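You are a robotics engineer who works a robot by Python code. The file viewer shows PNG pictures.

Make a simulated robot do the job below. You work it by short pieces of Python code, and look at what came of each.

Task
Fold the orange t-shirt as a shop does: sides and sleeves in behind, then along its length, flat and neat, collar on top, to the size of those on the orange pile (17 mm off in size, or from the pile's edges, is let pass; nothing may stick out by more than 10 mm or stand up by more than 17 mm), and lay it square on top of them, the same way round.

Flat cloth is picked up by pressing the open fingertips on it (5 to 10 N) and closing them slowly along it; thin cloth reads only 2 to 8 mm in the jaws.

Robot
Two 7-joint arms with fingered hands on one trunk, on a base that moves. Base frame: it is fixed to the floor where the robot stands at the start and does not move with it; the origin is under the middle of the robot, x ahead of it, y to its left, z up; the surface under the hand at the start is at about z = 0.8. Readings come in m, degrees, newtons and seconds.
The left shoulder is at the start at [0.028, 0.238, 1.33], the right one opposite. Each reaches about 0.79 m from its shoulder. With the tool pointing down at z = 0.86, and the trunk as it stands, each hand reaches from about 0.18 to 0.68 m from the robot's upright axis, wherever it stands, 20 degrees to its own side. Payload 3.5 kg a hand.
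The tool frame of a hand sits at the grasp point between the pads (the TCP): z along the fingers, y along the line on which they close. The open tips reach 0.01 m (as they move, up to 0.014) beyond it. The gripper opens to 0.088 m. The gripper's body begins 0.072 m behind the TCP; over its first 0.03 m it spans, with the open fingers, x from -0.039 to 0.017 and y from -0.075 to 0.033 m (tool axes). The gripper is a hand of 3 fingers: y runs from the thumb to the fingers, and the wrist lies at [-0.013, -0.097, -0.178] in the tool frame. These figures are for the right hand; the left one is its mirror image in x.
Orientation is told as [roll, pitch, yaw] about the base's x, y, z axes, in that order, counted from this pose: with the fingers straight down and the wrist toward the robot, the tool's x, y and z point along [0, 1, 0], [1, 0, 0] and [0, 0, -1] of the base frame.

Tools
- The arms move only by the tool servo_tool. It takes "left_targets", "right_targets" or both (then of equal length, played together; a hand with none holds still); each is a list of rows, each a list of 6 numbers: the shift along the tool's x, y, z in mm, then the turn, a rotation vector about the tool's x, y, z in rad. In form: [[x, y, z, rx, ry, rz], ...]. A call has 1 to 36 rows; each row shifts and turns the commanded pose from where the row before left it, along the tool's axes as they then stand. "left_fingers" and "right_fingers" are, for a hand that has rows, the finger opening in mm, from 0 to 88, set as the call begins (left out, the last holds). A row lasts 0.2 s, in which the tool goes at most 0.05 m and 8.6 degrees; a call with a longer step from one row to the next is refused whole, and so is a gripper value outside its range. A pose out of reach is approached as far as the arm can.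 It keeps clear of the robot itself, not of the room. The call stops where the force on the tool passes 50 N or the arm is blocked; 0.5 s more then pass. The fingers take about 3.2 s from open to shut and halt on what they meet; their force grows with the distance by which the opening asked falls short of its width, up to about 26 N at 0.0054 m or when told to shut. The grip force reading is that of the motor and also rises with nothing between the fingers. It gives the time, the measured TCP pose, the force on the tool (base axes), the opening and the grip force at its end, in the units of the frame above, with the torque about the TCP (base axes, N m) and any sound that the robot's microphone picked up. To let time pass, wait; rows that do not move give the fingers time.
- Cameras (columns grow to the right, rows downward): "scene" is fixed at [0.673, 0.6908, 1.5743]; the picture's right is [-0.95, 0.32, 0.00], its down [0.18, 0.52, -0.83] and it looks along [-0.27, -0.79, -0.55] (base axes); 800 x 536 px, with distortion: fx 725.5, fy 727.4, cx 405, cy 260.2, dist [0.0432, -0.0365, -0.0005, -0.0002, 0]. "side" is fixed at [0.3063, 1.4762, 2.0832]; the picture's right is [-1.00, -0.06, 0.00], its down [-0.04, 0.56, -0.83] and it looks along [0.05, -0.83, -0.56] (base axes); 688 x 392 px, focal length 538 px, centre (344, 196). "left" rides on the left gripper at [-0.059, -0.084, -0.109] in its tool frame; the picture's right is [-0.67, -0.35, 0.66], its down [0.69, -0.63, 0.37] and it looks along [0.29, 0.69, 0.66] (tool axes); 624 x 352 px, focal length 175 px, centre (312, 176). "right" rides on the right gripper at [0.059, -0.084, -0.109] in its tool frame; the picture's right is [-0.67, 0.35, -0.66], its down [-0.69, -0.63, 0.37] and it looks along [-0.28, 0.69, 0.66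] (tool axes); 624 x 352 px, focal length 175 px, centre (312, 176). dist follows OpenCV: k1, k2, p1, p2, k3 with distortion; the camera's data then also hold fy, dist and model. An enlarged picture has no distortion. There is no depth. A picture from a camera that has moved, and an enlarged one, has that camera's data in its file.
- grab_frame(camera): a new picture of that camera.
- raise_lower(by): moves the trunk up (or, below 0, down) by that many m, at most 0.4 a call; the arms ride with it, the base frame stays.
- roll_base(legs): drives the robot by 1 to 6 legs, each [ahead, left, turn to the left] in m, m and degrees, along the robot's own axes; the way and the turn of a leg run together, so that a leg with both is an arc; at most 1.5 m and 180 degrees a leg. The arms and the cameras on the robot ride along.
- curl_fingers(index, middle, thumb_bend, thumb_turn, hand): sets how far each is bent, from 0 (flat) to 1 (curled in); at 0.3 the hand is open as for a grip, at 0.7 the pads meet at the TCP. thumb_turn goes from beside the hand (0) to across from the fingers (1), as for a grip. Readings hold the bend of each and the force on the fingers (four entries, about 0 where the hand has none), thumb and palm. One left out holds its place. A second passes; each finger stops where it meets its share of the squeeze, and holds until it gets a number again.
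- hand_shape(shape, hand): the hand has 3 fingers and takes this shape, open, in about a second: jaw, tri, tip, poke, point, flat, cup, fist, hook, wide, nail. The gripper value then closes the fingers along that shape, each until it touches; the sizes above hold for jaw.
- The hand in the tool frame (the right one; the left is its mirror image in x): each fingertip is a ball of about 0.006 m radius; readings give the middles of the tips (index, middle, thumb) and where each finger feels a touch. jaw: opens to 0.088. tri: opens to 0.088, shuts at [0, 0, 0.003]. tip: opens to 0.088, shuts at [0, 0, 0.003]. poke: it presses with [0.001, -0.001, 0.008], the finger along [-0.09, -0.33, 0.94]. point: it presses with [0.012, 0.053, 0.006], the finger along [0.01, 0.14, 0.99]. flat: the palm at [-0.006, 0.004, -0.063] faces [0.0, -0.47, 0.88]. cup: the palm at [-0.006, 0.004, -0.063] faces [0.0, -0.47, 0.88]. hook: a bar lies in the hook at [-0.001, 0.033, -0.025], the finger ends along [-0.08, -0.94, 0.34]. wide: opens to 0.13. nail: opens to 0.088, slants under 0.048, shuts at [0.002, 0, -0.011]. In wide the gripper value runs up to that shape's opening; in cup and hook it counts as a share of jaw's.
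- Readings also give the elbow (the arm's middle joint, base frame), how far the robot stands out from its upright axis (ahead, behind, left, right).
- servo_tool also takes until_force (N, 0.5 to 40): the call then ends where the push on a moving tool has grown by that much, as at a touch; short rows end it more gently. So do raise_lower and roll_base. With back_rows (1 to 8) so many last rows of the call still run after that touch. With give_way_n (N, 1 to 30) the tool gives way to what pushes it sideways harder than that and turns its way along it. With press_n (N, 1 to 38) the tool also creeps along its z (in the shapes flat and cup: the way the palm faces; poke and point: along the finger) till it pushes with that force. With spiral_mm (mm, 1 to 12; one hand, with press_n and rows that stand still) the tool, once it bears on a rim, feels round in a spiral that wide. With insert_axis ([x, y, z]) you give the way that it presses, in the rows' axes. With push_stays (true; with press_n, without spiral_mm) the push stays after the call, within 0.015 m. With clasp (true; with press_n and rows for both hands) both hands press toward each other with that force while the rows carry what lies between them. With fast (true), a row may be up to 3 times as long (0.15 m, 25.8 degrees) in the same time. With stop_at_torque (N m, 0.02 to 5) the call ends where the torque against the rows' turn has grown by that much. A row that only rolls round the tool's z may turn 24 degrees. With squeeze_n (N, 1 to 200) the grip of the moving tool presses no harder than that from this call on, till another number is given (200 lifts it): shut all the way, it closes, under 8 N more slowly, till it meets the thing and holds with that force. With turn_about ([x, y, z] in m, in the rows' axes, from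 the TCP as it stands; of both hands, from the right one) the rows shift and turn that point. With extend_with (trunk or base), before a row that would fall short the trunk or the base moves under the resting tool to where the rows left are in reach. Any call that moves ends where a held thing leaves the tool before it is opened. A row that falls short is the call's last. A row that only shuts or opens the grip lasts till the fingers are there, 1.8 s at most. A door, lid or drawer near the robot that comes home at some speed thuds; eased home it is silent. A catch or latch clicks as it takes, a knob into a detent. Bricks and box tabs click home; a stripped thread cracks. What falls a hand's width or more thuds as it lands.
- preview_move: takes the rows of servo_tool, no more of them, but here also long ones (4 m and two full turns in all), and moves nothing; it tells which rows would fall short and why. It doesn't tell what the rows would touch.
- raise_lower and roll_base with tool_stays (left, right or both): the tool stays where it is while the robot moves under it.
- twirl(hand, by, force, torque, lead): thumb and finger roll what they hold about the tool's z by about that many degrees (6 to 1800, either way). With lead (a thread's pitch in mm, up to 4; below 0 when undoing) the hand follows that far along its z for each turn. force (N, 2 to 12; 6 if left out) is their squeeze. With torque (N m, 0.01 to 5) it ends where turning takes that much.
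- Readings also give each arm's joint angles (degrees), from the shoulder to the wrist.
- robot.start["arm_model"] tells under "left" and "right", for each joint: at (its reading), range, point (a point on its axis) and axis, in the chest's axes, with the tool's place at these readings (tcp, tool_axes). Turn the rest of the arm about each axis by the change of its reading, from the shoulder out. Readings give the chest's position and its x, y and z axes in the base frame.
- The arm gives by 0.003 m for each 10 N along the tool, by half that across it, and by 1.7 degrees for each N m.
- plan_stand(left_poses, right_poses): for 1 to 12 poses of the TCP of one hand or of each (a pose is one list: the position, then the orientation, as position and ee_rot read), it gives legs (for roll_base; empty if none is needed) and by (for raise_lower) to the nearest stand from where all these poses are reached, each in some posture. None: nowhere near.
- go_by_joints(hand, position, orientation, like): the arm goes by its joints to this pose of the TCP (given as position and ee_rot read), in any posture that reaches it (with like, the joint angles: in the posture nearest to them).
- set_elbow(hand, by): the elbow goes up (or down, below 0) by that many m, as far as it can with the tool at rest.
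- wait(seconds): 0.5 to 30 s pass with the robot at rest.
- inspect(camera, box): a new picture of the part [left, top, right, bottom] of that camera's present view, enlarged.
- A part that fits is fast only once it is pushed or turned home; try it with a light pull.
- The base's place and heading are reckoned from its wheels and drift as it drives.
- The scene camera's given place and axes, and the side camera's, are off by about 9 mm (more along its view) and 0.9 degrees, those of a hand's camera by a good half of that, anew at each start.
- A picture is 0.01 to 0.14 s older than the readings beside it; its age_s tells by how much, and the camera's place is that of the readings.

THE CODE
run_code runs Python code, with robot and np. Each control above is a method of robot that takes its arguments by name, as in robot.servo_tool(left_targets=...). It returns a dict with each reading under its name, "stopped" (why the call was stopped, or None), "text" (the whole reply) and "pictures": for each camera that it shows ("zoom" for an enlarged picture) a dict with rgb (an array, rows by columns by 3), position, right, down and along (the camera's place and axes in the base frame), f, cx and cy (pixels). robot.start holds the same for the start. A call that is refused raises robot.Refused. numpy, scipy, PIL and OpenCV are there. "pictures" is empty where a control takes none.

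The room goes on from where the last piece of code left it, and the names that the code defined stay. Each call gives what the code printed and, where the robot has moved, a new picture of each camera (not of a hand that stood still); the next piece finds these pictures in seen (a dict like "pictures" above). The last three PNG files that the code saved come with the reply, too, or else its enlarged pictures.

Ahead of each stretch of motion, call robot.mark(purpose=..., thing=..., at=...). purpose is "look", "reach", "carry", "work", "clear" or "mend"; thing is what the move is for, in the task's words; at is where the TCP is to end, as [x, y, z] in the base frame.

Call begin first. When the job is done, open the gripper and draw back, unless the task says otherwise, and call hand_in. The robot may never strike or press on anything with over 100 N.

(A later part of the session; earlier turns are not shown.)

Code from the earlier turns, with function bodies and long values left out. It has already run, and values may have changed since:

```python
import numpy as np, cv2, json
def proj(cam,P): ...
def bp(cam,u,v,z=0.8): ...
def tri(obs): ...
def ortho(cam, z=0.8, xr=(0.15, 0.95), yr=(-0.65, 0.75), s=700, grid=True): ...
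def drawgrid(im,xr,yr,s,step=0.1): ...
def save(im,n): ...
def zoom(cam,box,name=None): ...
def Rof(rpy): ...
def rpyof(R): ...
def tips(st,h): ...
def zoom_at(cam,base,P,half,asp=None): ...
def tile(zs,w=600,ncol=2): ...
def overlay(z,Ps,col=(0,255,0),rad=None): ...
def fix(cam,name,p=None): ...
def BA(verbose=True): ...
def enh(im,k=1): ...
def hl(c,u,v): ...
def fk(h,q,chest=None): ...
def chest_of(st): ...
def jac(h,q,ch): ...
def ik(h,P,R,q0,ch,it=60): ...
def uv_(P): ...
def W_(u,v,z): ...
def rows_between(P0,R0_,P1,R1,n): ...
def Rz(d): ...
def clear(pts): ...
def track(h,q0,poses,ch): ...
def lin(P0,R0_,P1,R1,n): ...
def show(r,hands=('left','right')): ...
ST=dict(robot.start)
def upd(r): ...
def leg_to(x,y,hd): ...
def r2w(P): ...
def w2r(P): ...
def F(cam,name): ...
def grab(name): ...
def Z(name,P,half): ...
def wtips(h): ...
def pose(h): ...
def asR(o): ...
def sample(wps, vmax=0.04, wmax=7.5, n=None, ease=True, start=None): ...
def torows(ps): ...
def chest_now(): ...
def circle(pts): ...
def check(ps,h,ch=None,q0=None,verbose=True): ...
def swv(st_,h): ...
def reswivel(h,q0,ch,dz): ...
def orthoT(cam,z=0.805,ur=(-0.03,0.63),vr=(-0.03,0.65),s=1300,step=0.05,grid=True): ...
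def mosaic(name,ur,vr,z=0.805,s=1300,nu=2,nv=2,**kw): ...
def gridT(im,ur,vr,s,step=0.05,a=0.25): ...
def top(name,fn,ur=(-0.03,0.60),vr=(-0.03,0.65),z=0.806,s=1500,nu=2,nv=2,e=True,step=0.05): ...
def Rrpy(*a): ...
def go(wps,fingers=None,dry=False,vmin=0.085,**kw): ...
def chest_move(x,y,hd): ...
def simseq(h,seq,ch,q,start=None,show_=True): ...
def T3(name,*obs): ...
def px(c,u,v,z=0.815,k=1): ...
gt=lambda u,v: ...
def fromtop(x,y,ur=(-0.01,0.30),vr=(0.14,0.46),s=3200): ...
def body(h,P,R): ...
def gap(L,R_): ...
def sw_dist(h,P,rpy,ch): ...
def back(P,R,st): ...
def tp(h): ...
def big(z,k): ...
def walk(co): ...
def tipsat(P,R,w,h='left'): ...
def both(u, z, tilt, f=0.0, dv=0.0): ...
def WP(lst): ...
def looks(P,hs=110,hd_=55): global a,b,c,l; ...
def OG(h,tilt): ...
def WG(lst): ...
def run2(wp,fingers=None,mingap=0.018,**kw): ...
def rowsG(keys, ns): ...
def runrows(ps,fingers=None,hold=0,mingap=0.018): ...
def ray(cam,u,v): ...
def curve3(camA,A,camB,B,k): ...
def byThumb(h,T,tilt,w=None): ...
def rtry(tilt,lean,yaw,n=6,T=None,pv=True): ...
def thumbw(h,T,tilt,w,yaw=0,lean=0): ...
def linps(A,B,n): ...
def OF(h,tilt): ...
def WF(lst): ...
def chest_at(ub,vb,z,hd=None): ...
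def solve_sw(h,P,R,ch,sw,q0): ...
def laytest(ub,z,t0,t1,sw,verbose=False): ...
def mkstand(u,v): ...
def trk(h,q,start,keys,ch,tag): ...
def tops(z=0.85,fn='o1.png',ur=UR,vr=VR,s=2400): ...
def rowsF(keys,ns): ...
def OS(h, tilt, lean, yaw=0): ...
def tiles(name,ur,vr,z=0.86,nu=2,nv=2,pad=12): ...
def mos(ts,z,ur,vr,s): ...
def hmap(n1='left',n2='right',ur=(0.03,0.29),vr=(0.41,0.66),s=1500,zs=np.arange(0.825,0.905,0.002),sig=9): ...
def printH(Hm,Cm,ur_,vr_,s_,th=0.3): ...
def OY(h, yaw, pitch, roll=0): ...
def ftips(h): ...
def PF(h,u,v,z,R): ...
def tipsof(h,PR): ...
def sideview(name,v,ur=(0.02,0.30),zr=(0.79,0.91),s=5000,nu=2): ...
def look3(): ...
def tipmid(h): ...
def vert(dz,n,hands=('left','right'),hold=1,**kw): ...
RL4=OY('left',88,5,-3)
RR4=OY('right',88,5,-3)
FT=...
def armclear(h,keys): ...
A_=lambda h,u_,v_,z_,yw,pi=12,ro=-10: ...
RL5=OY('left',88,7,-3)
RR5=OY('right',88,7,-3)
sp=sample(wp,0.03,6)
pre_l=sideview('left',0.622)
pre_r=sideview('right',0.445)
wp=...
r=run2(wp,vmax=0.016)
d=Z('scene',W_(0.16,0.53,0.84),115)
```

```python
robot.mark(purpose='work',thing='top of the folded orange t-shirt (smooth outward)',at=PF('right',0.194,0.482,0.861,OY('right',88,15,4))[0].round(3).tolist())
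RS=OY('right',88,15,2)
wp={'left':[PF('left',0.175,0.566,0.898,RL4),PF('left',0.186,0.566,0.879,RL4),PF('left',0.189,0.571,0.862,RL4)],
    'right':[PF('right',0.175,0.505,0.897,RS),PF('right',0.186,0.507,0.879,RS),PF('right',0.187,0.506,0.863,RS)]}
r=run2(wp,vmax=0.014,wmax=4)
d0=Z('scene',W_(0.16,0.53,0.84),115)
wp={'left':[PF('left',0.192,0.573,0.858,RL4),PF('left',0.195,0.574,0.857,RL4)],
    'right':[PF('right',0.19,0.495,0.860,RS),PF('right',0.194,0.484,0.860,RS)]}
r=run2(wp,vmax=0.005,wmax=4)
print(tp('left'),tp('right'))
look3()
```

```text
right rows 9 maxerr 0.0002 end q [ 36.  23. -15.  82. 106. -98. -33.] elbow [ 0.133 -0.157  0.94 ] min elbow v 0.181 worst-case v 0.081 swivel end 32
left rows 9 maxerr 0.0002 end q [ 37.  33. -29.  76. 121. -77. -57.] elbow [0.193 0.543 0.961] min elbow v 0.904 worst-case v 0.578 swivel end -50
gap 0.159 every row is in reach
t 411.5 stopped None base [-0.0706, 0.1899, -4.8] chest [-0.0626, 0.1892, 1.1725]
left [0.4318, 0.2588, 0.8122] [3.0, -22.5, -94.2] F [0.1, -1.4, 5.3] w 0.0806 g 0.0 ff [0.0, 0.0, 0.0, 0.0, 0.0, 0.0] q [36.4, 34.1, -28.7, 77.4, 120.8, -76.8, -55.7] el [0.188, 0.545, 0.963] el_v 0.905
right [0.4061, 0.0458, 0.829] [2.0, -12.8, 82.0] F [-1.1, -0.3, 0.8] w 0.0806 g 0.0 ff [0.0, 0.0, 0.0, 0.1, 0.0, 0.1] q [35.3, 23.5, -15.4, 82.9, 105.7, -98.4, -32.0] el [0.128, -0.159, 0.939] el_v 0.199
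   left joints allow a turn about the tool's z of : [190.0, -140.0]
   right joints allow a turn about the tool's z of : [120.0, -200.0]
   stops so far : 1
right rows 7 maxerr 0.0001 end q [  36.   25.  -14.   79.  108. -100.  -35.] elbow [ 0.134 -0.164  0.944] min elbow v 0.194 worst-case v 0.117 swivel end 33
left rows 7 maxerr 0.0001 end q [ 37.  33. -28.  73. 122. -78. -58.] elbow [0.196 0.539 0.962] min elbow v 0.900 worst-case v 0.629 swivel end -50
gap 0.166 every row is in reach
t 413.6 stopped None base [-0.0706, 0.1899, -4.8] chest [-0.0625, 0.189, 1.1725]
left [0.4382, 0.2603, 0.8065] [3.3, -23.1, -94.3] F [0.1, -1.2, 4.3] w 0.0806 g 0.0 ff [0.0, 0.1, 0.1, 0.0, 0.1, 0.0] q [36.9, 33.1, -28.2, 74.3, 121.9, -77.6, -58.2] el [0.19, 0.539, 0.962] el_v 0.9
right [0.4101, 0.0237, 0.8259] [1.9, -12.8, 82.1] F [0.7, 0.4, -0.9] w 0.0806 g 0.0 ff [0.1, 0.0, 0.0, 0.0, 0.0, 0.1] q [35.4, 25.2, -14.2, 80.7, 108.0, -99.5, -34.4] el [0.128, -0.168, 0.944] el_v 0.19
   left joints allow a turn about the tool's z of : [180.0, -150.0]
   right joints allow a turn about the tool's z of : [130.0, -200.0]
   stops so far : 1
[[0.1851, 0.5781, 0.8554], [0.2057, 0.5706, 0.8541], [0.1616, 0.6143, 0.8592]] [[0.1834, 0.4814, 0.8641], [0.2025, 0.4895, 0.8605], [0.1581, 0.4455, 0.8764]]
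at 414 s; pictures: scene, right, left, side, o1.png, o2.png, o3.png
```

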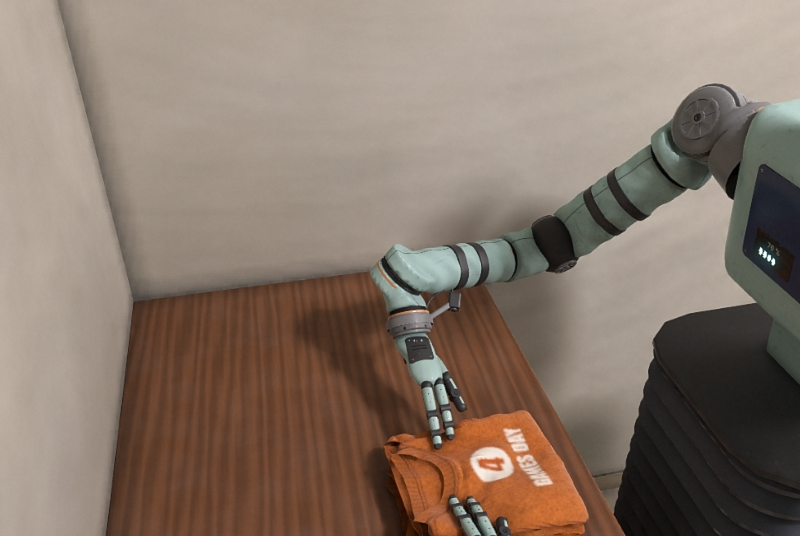

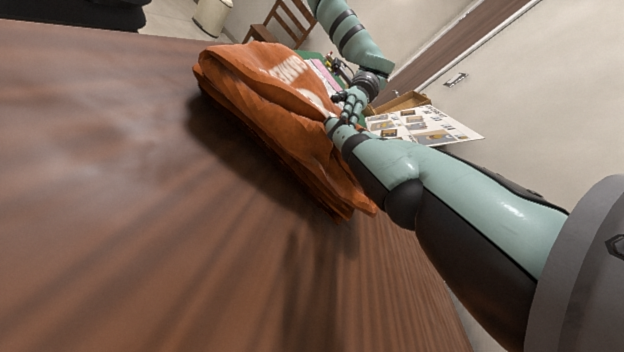

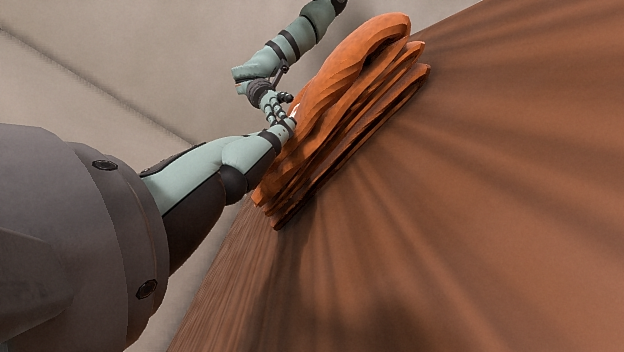

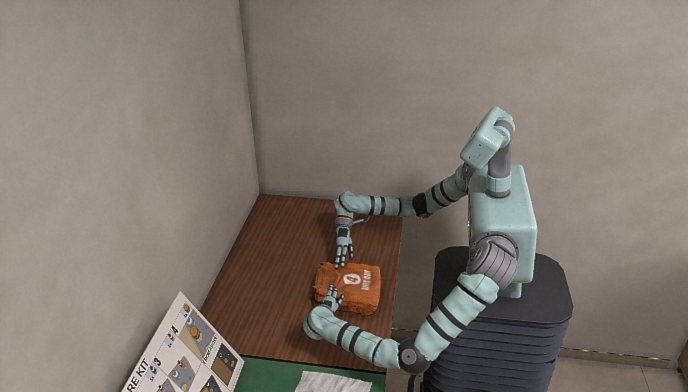

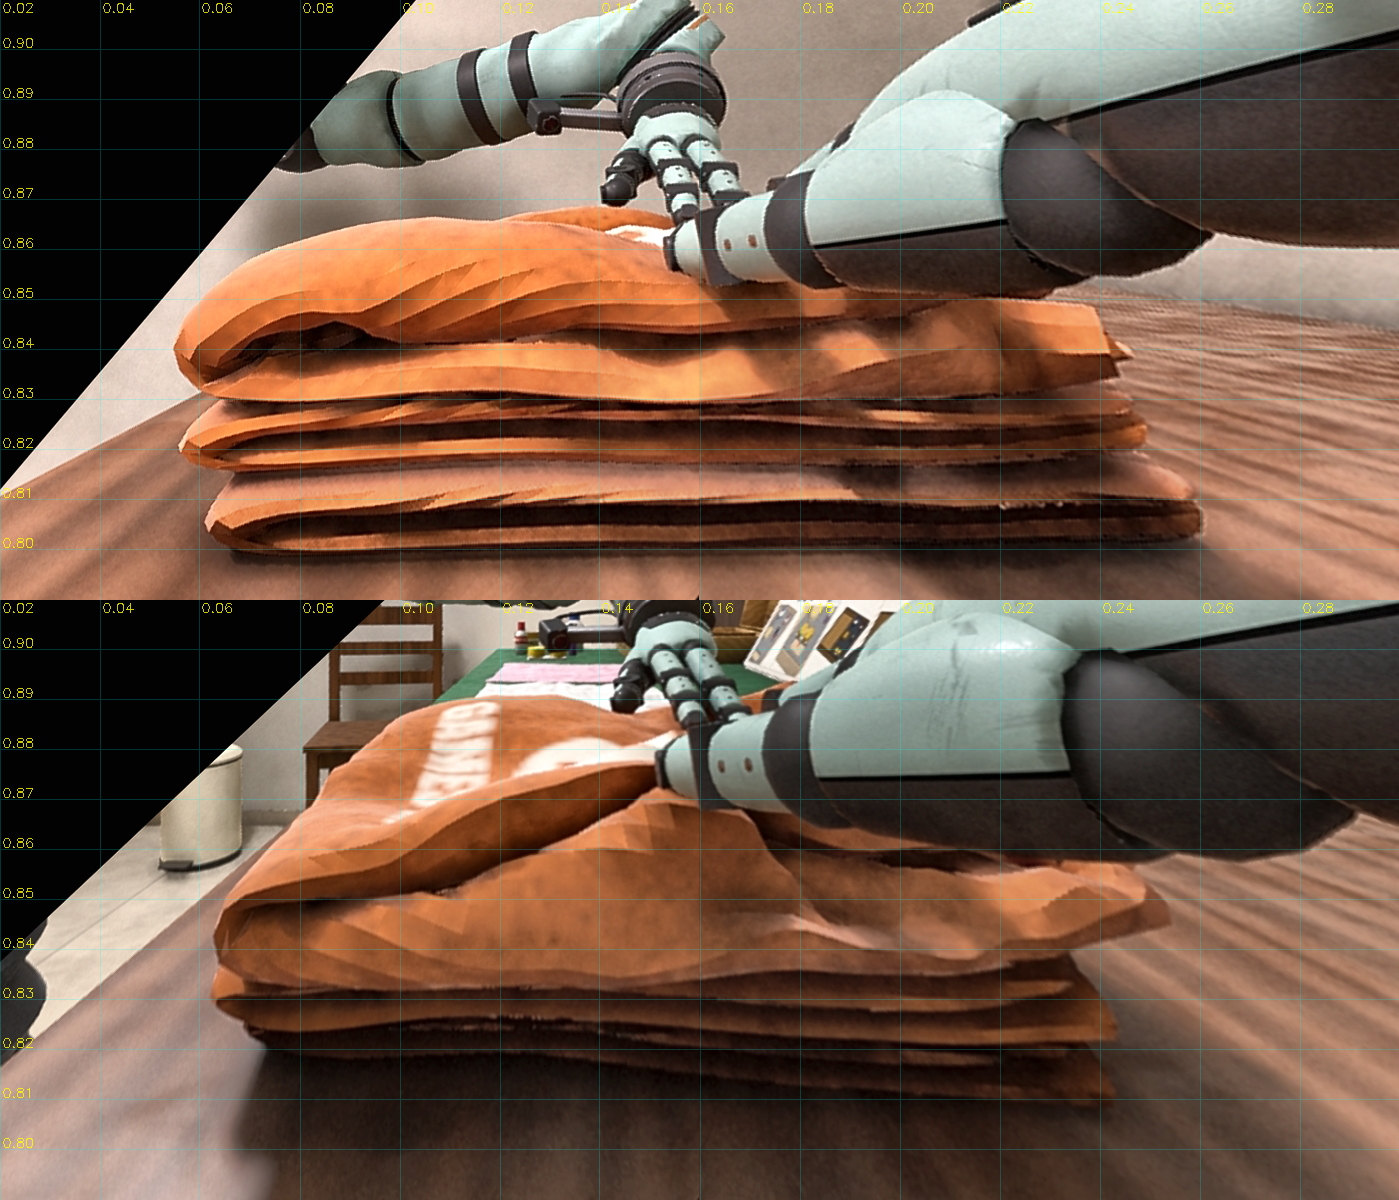

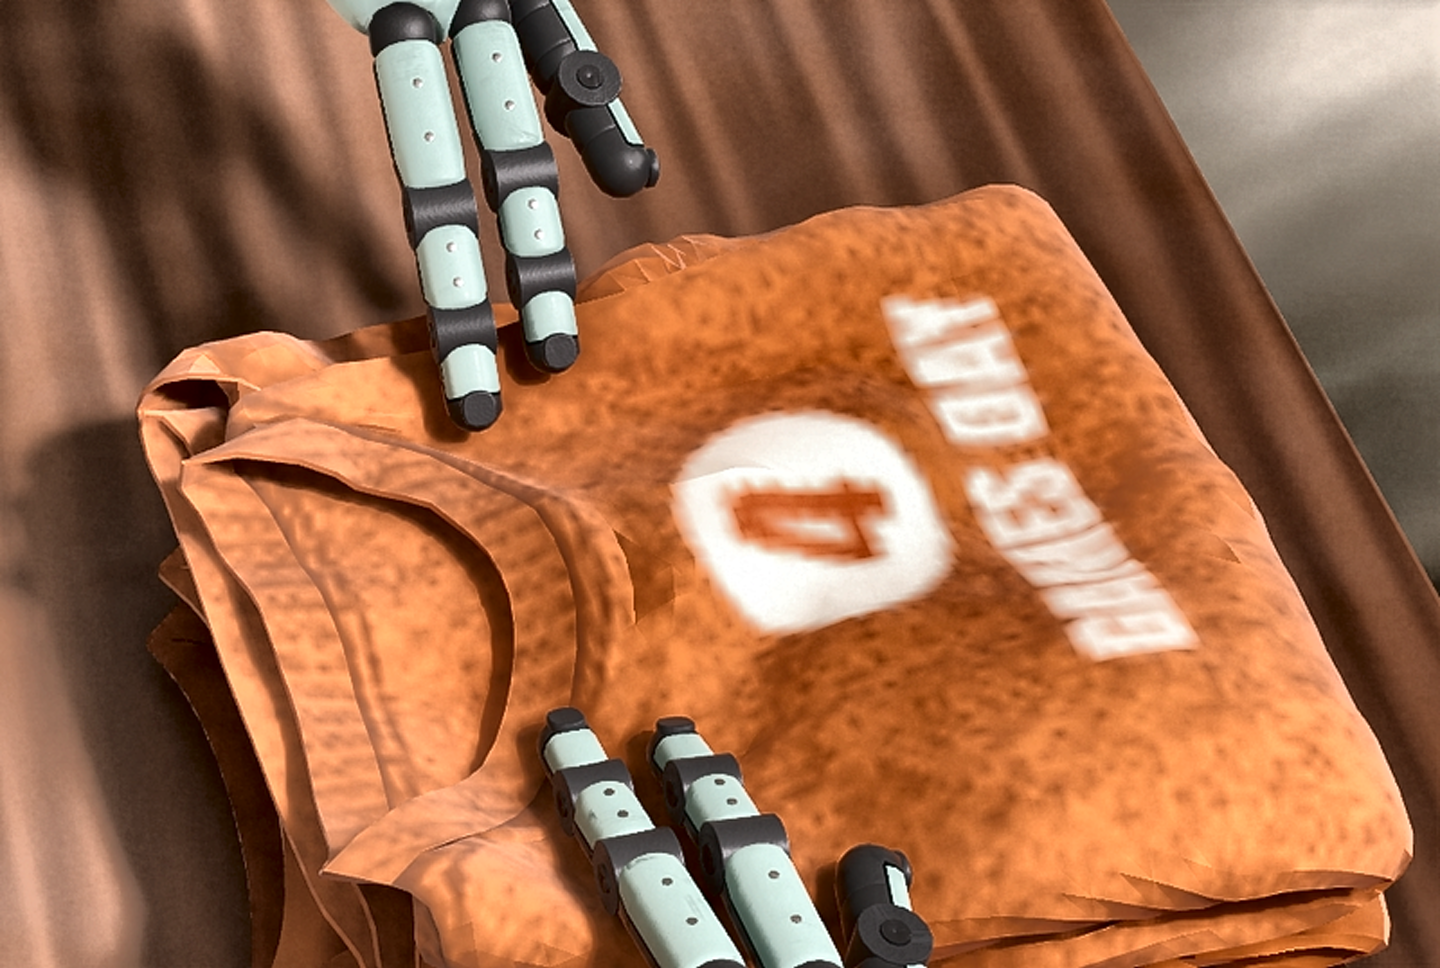

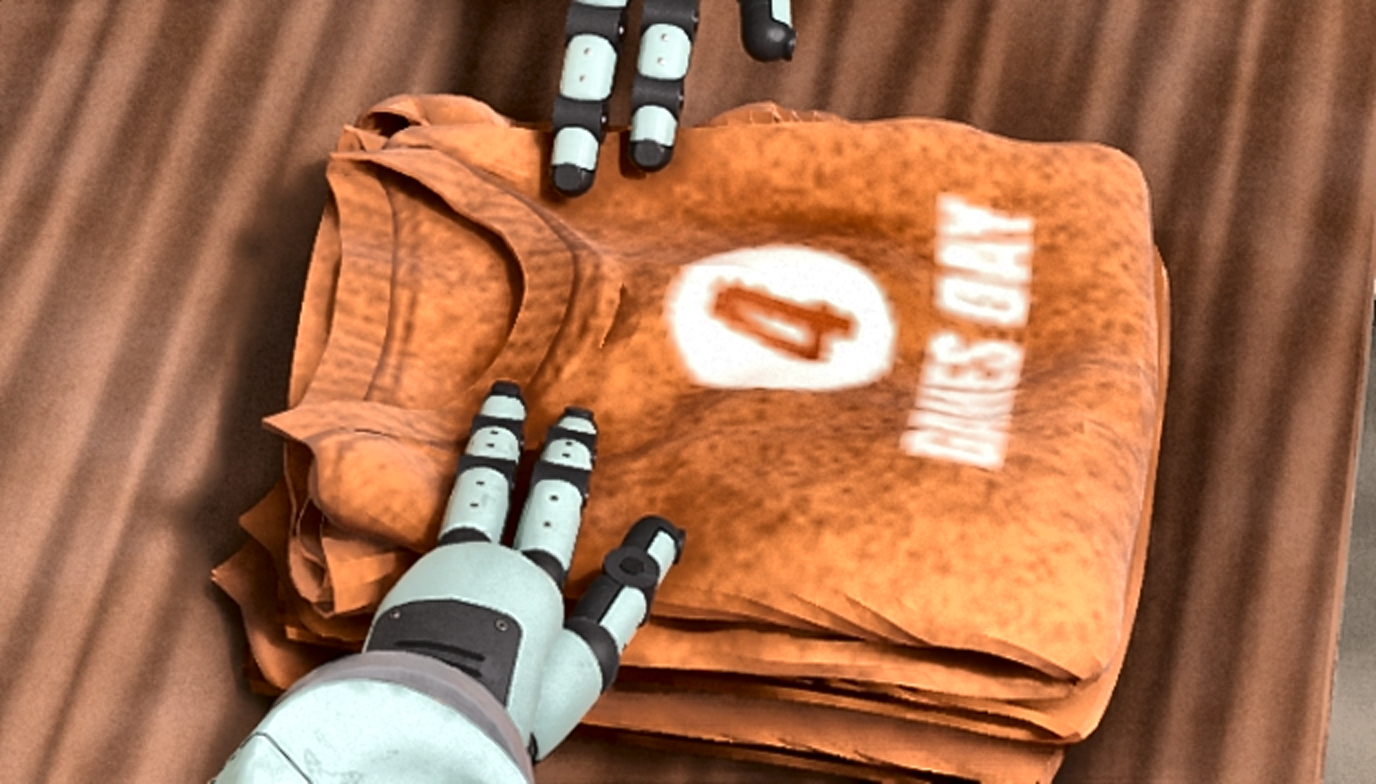

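```python
tops(0.85)
b=Z('right',W_(0.17,0.46,0.85),80); save(big(b,2.2),'o2.png')
```

```text
at 414 s; pictures: o1.png, o2.png
```

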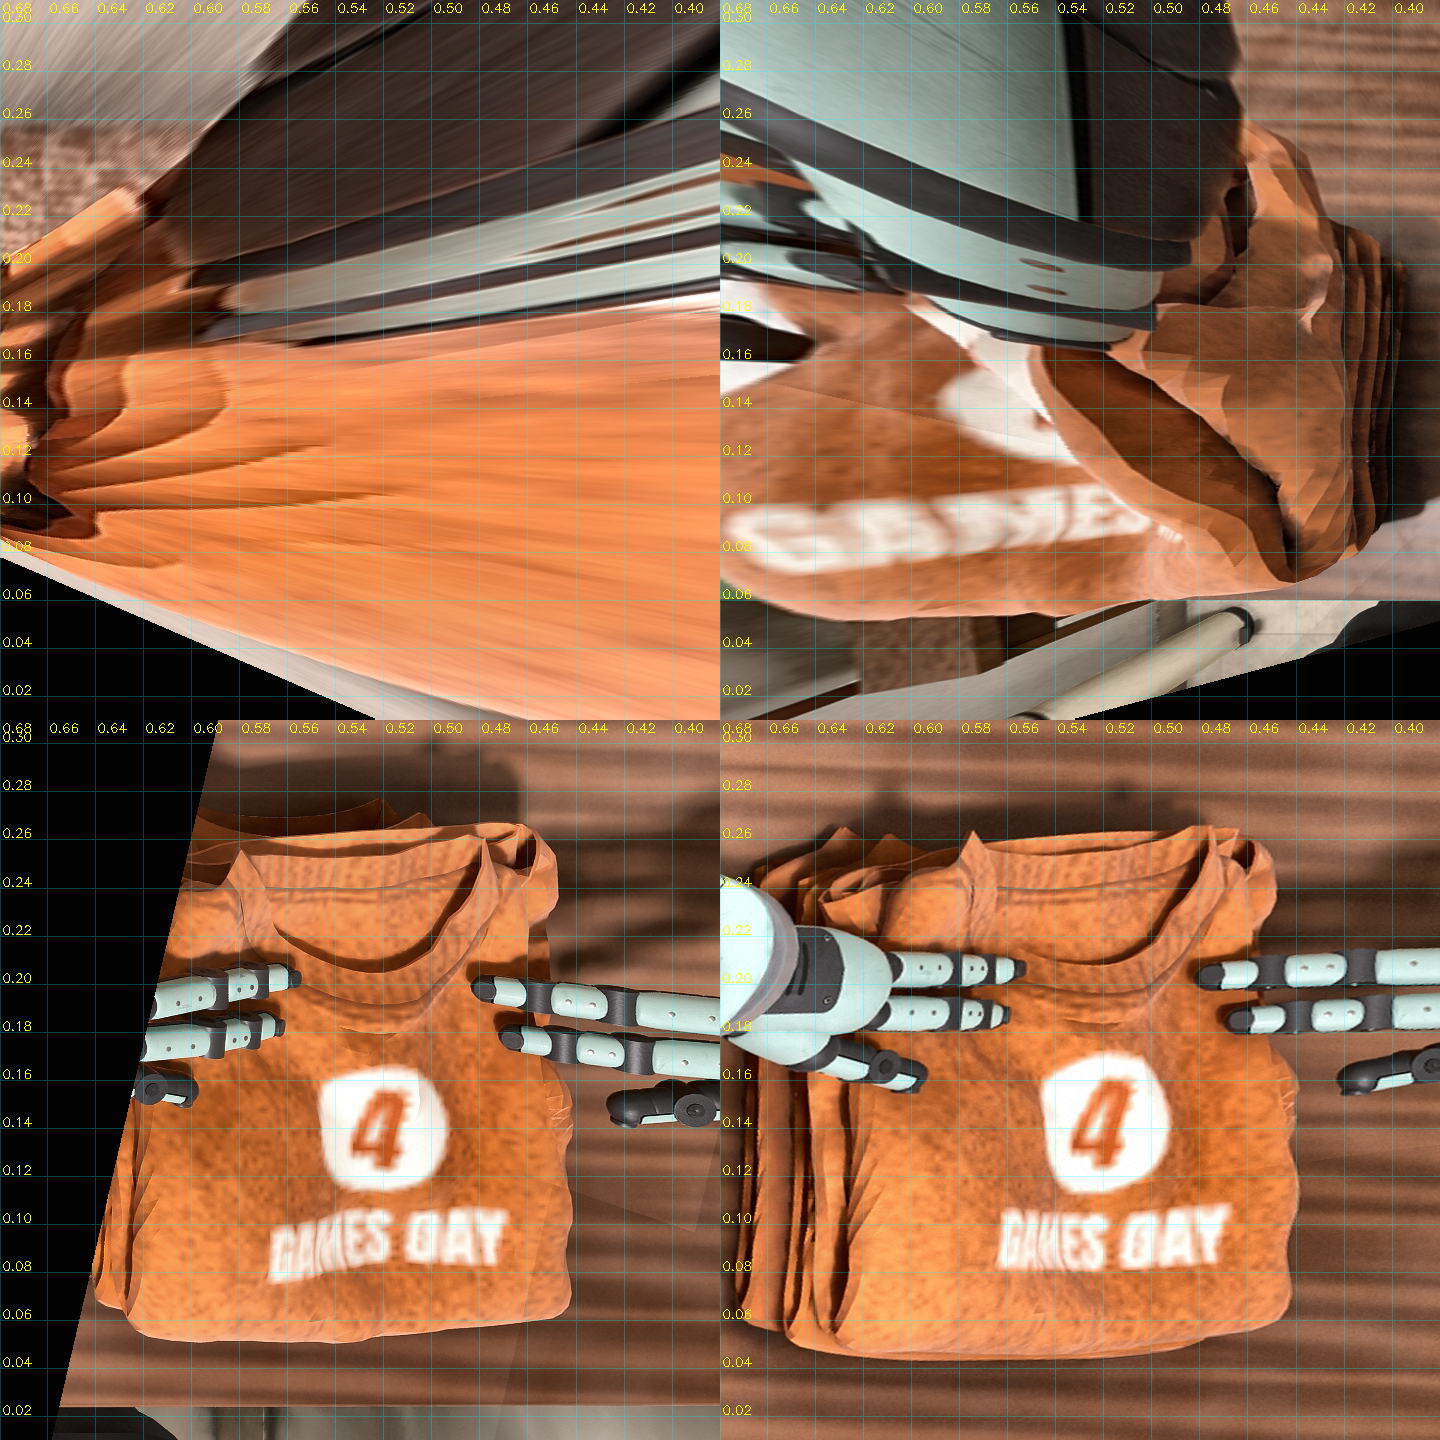

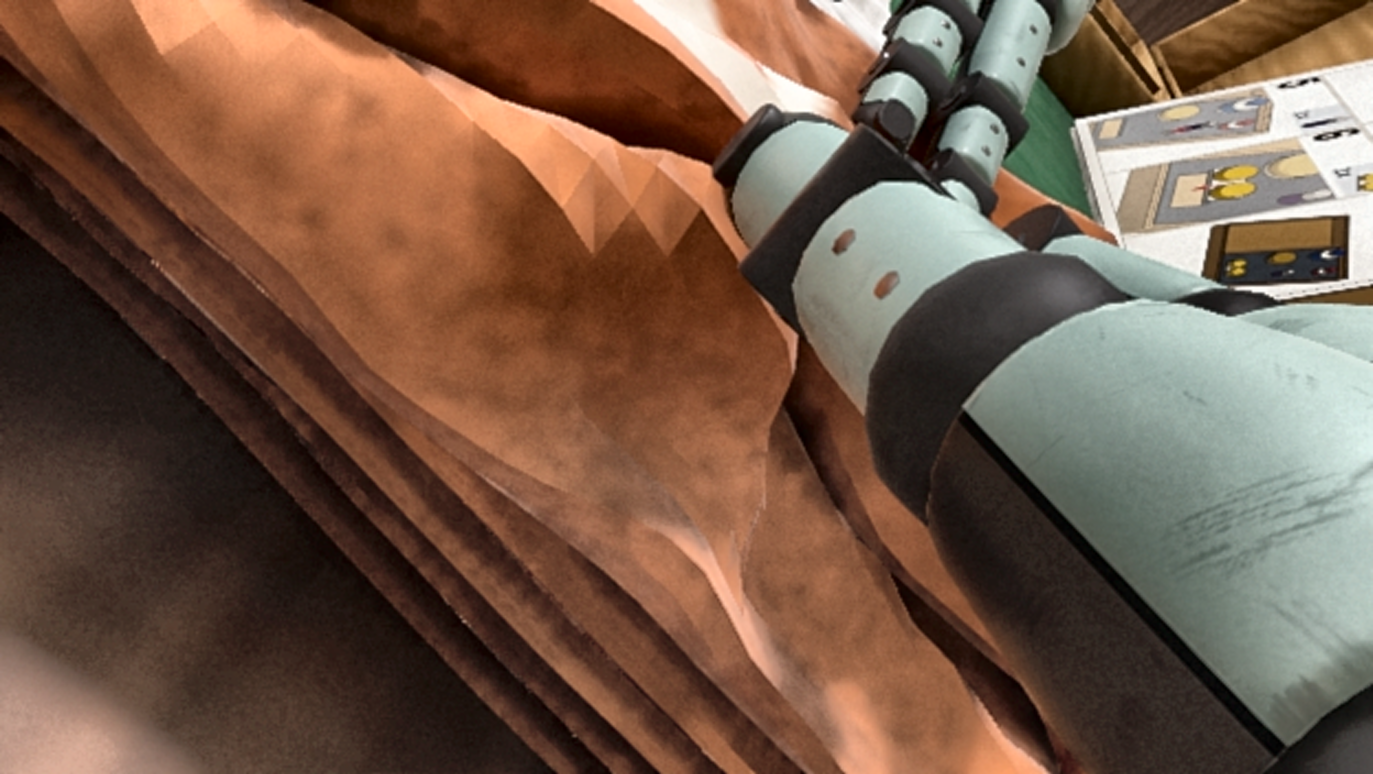

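```python
wp={'left':[PF('left',0.195,0.574,0.857,RL4),PF('left',0.197,0.571,0.855,RL4)],
    'right':[PF('right',0.195,0.482,0.853,OY('right',88,12,0)),PF('right',0.198,0.470,0.850,OY('right',88,11,-1))]}
r=run2(wp,vmax=0.004,wmax=3)
print(tp('left'),tp('right'))
look3()
```

```text
right rows 9 maxerr 0.0001 end q [ 34.  24. -11.  75. 110. -98. -45.] elbow [ 0.127 -0.161  0.938] min elbow v 0.194 worst-case v 0.116 swivel end 31
left rows 9 maxerr 0.0002 end q [ 38.  32. -29.  72. 122. -78. -59.] elbow [0.198 0.535 0.962] min elbow v 0.897 worst-case v 0.636 swivel end -49
gap 0.19 every row is in reach
t 415.9 stopped None base [-0.0706, 0.19, -4.8] chest [-0.0625, 0.1891, 1.1725]
left [0.44, 0.2577, 0.8059] [3.3, -23.1, -94.8] F [0.5, -0.5, 3.8] w 0.0806 g 0.2 ff [0.1, 0.1, 0.1, 0.0, 0.0, 0.1] q [37.6, 32.5, -28.3, 73.1, 122.2, -78.1, -58.6] el [0.193, 0.536, 0.962] el_v 0.897
right [0.4172, 0.0125, 0.8103] [-0.8, -17.4, 83.2] F [-1.9, 0.0, 1.0] w 0.0806 g 0.0 ff [0.0, 0.0, 0.0, 0.0, 0.1, 0.0] q [34.0, 23.9, -10.7, 75.6, 109.9, -98.0, -44.6] el [0.122, -0.164, 0.938] el_v 0.193
   left joints allow a turn about the tool's z of : [180.0, -150.0]
   right joints allow a turn about the tool's z of : [120.0, -190.0]
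   stops so far : 1
[[0.1865, 0.5758, 0.8548], [0.2073, 0.5675, 0.8538], [0.1633, 0.6122, 0.8586]] [[0.189, 0.4676, 0.8539], [0.2081, 0.476, 0.8519], [0.1634, 0.4307, 0.8621]]
at 417 s; pictures: scene, right, side, o1.png, o2.png, o3.png
```

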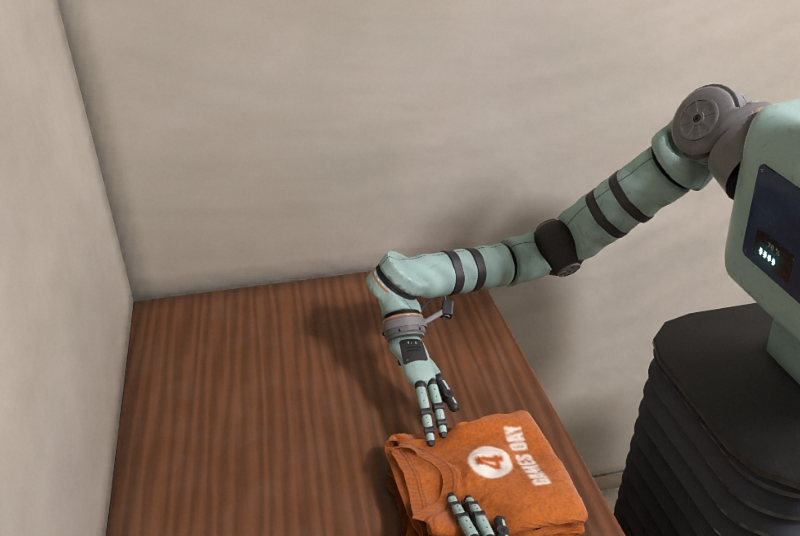

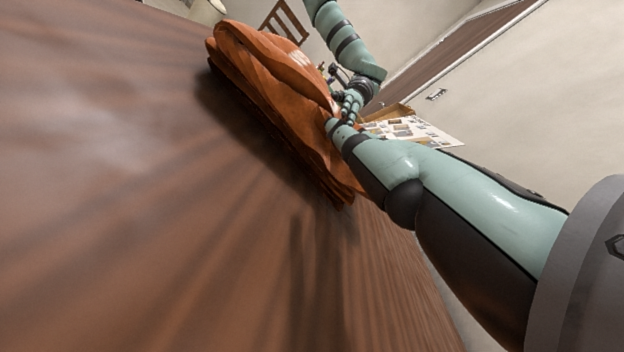

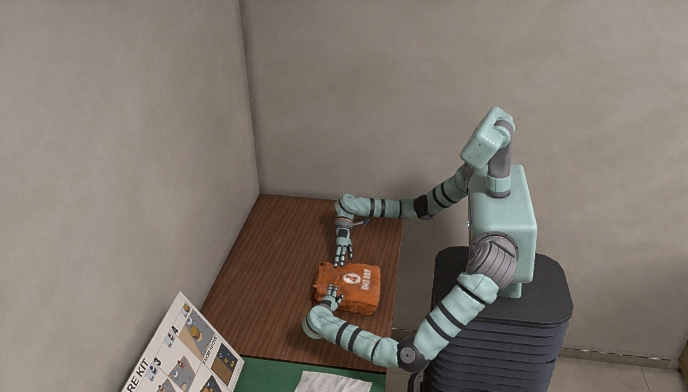

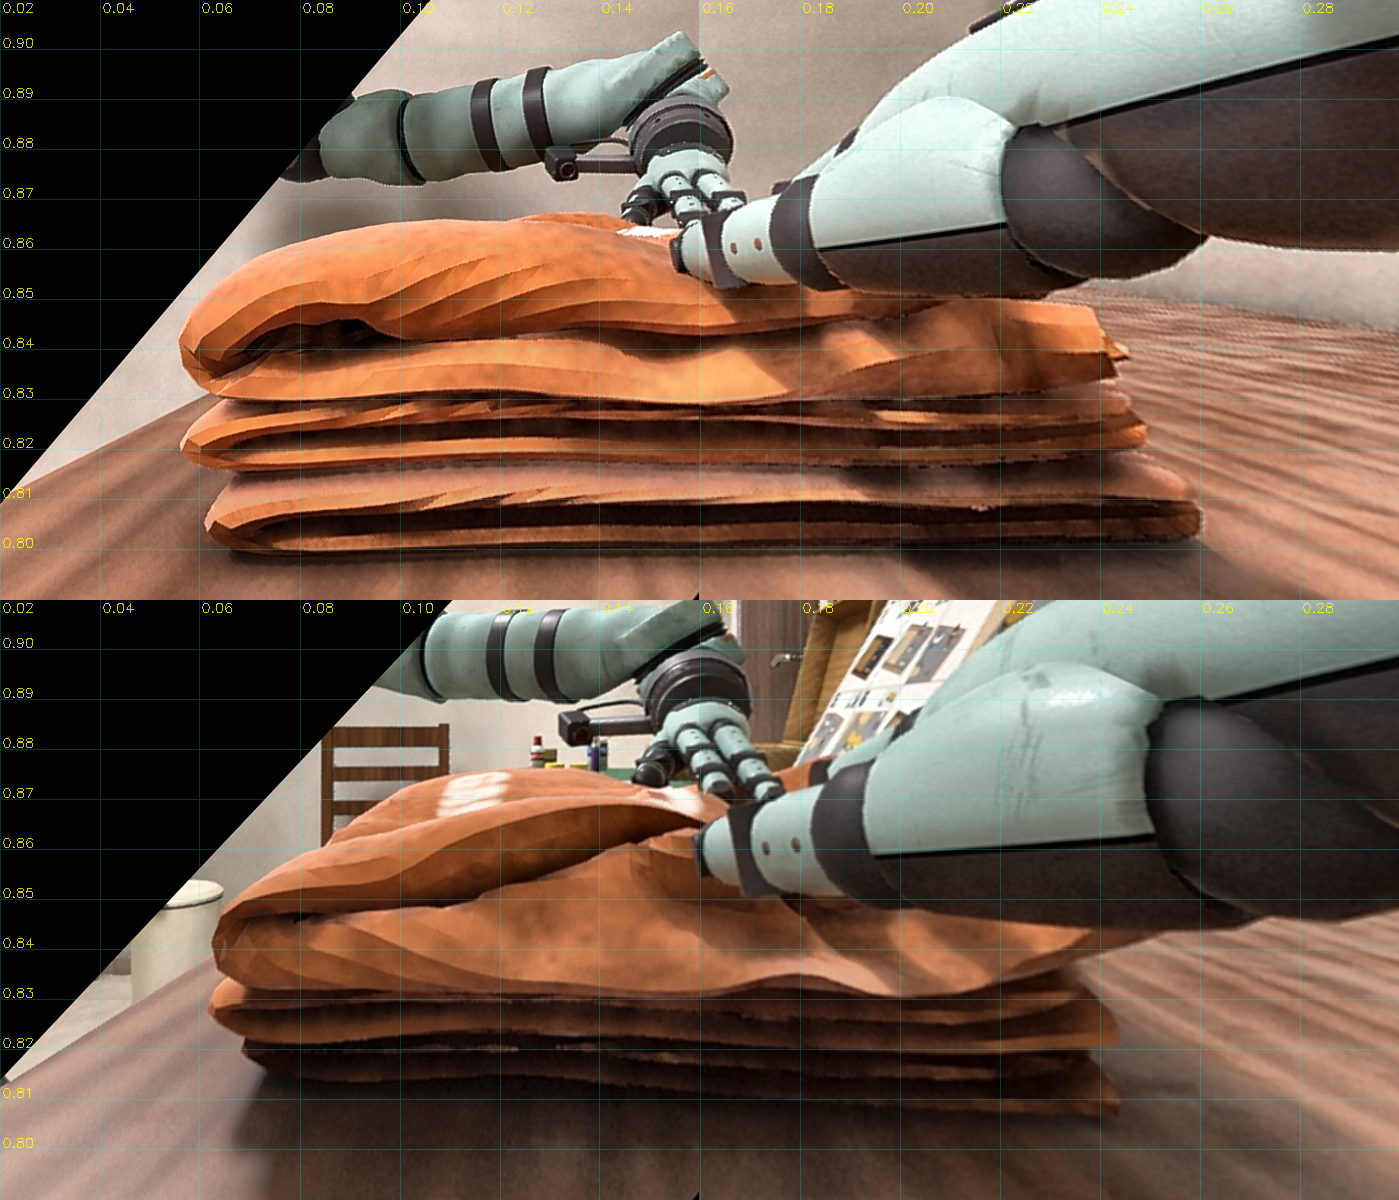

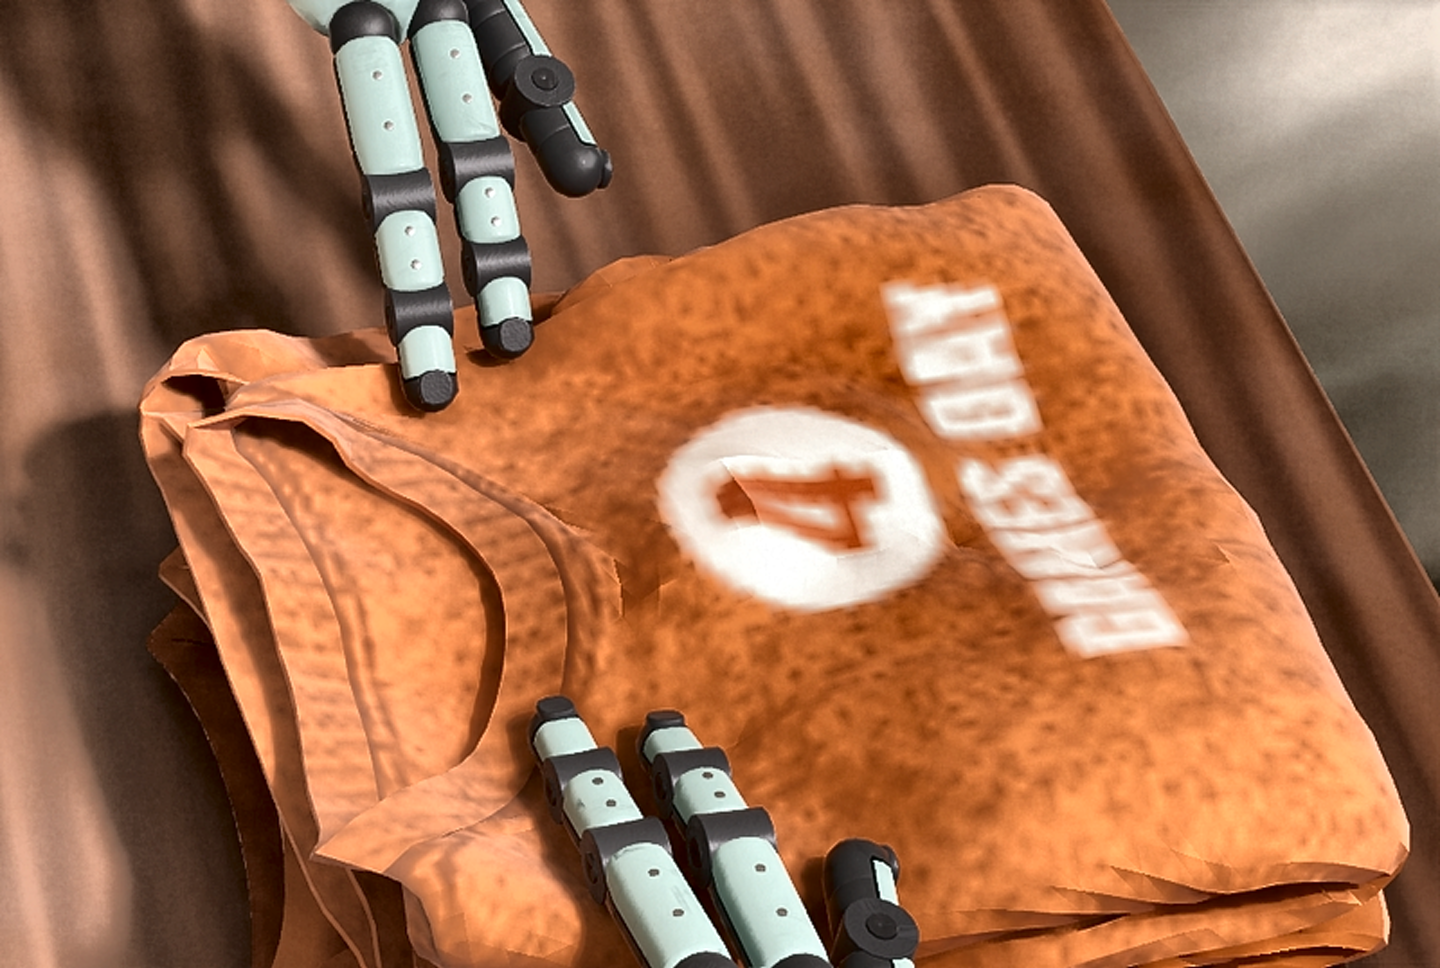

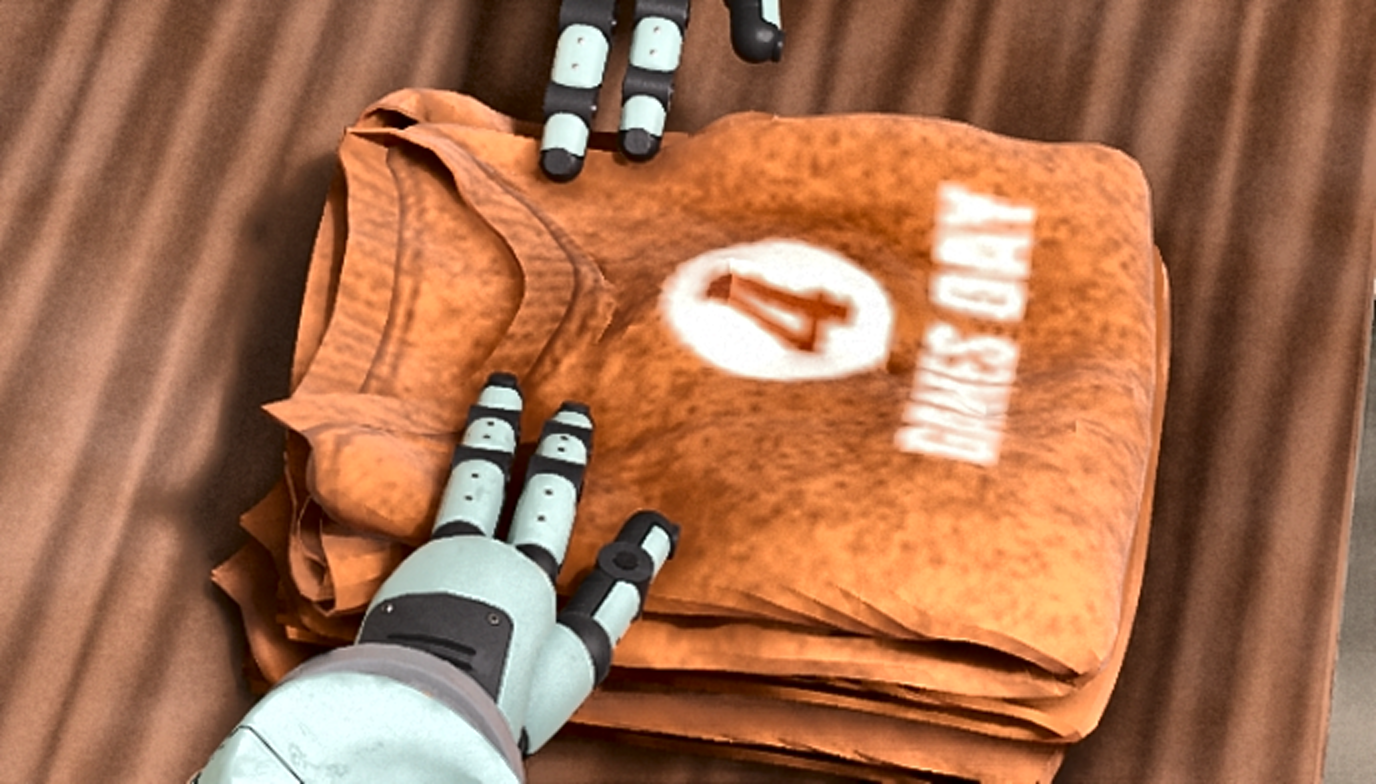

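```python
robot.mark(purpose='work',thing='top of the folded orange t-shirt (press flat)',at=PF('left',0.198,0.570,0.831,RL4)[0].round(3).tolist())
RL6=OY('left',88,4,-3); RR6=OY('right',88,7,-3)
wp={'left':[PF('left',0.198,0.570,0.831,RL6)],'right':[PF('right',0.199,0.473,0.834,RR6)]}
r=run2(wp,vmax=0.005,wmax=3)
print(tp('left'),tp('right'))
d0=Z('scene',W_(0.16,0.53,0.84),115); save(big(d0,1.8),'o3.png')
r=upd(robot.wait(seconds=0.6))
wp={'left':[PF('left',0.198,0.571,0.86,RL6),PF('left',0.203,0.571,0.886,RL6),PF('left',0.232,0.562,0.892,RL6)],
    'right':[PF('right',0.199,0.473,0.858,RR6),PF('right',0.204,0.476,0.884,RR6),PF('right',0.232,0.497,0.89,RR4)]}
r=run2(wp,vmax=0.014,wmax=3)
print(tp('left'),tp('right'))
save(np.vstack([sideview('left',0.622),sideview('right',0.445)]),'o1.png')
d=Z('scene',W_(0.16,0.53,0.84),115); save(big(d,1.8),'o2.png')
```

```text
right rows 8 maxerr 0.0001 end q [ 33.  21.  -8.  70. 110. -96. -54.] elbow [ 0.124 -0.149  0.931] min elbow v 0.197 worst-case v 0.117 swivel end 28
left rows 8 maxerr 0.0001 end q [ 37.  29. -28.  66. 122. -78. -64.] elbow [0.196 0.522 0.954] min elbow v 0.884 worst-case v 0.638 swivel end -47
gap 0.197 every row is in reach
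t 419.2 stopped None base [-0.0706, 0.1899, -4.8] chest [-0.0633, 0.189, 1.1726]
left [0.44, 0.2552, 0.7809] [3.0, -24.1, -94.3] F [0.9, 1.3, 7.0] w 0.0 g 0.0 ff [0.0, 0.0, 0.0, 0.1, 0.1, 0.1] q [37.0, 29.6, -27.7, 67.5, 122.4, -78.1, -63.6] el [0.1909, 0.523, 0.954] el_v 0.884
right [0.4199, 0.0167, 0.79] [-3.4, -20.9, 85.0] F [-0.4, -0.9, 1.5] w 0.0 g 0.0 ff [0.0, 0.0, 0.0, 0.1, 0.0, 0.1] q [33.3, 21.2, -8.7, 70.5, 110.3, -96.4, -53.8] el [0.12, -0.153, 0.931] el_v 0.204
   left joints allow a turn about the tool's z of : [180.0, -140.0]
   right joints allow a turn about the tool's z of : [110.0, -180.0]
   stops so far : 1
[[0.1883, 0.5739, 0.8341], [0.2067, 0.5656, 0.8382], [0.1627, 0.6112, 0.8355]] [[0.1891, 0.4693, 0.8387], [0.2081, 0.4774, 0.8386], [0.1629, 0.4314, 0.8422]]
right rows 9 maxerr 0.0002 end q [ 41.  21.  -9.  67. 112. -97. -49.] elbow [ 0.16  -0.141  0.955] min elbow v 0.196 worst-case v 0.112 swivel end 27
left rows 9 maxerr 0.0002 end q [ 45.  31. -28.  66. 125. -81. -57.] elbow [0.228 0.517 0.983] min elbow v 0.881 worst-case v 0.632 swivel end -48
gap 0.164 every row is in reach
t 423.3 stopped None base [-0.0706, 0.1899, -4.8] chest [-0.0619, 0.1891, 1.1725]
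left [0.4743, 0.2445, 0.8392] [3.2, -23.8, -94.4] F [-1.5, 1.3, 3.1] w 0.0806 g 0.1 ff [0.0, 0.1, 0.0, 0.0, 0.0, 0.1] q [44.6, 31.0, -28.1, 67.2, 124.2, -80.5, -56.3] el [0.222, 0.518, 0.982] el_v 0.881
right [0.4554, 0.0408, 0.8427] [-3.0, -22.8, 84.5] F [0.0, 0.9, 0.1] w 0.0 g 0.0 ff [0.0, 0.0, 0.1, 0.0, 0.1, 0.0] q [40.9, 21.1, -10.0, 68.5, 112.5, -96.3, -48.1] el [0.155, -0.146, 0.954] el_v 0.214
   left joints allow a turn about the tool's z of : [180.0, -170.0]
   right joints allow a turn about the tool's z of : [120.0, -180.0]
   stops so far : 1
[[0.2242, 0.5677, 0.8901], [0.242, 0.5582, 0.8907], [0.1977, 0.6035, 0.8937]] [[0.2222, 0.4953, 0.8942], [0.2415, 0.5032, 0.8923], [0.1967, 0.457, 0.8962]]
at 423 s; pictures: scene, right, left, side, o3.png, o1.png, o2.png
```

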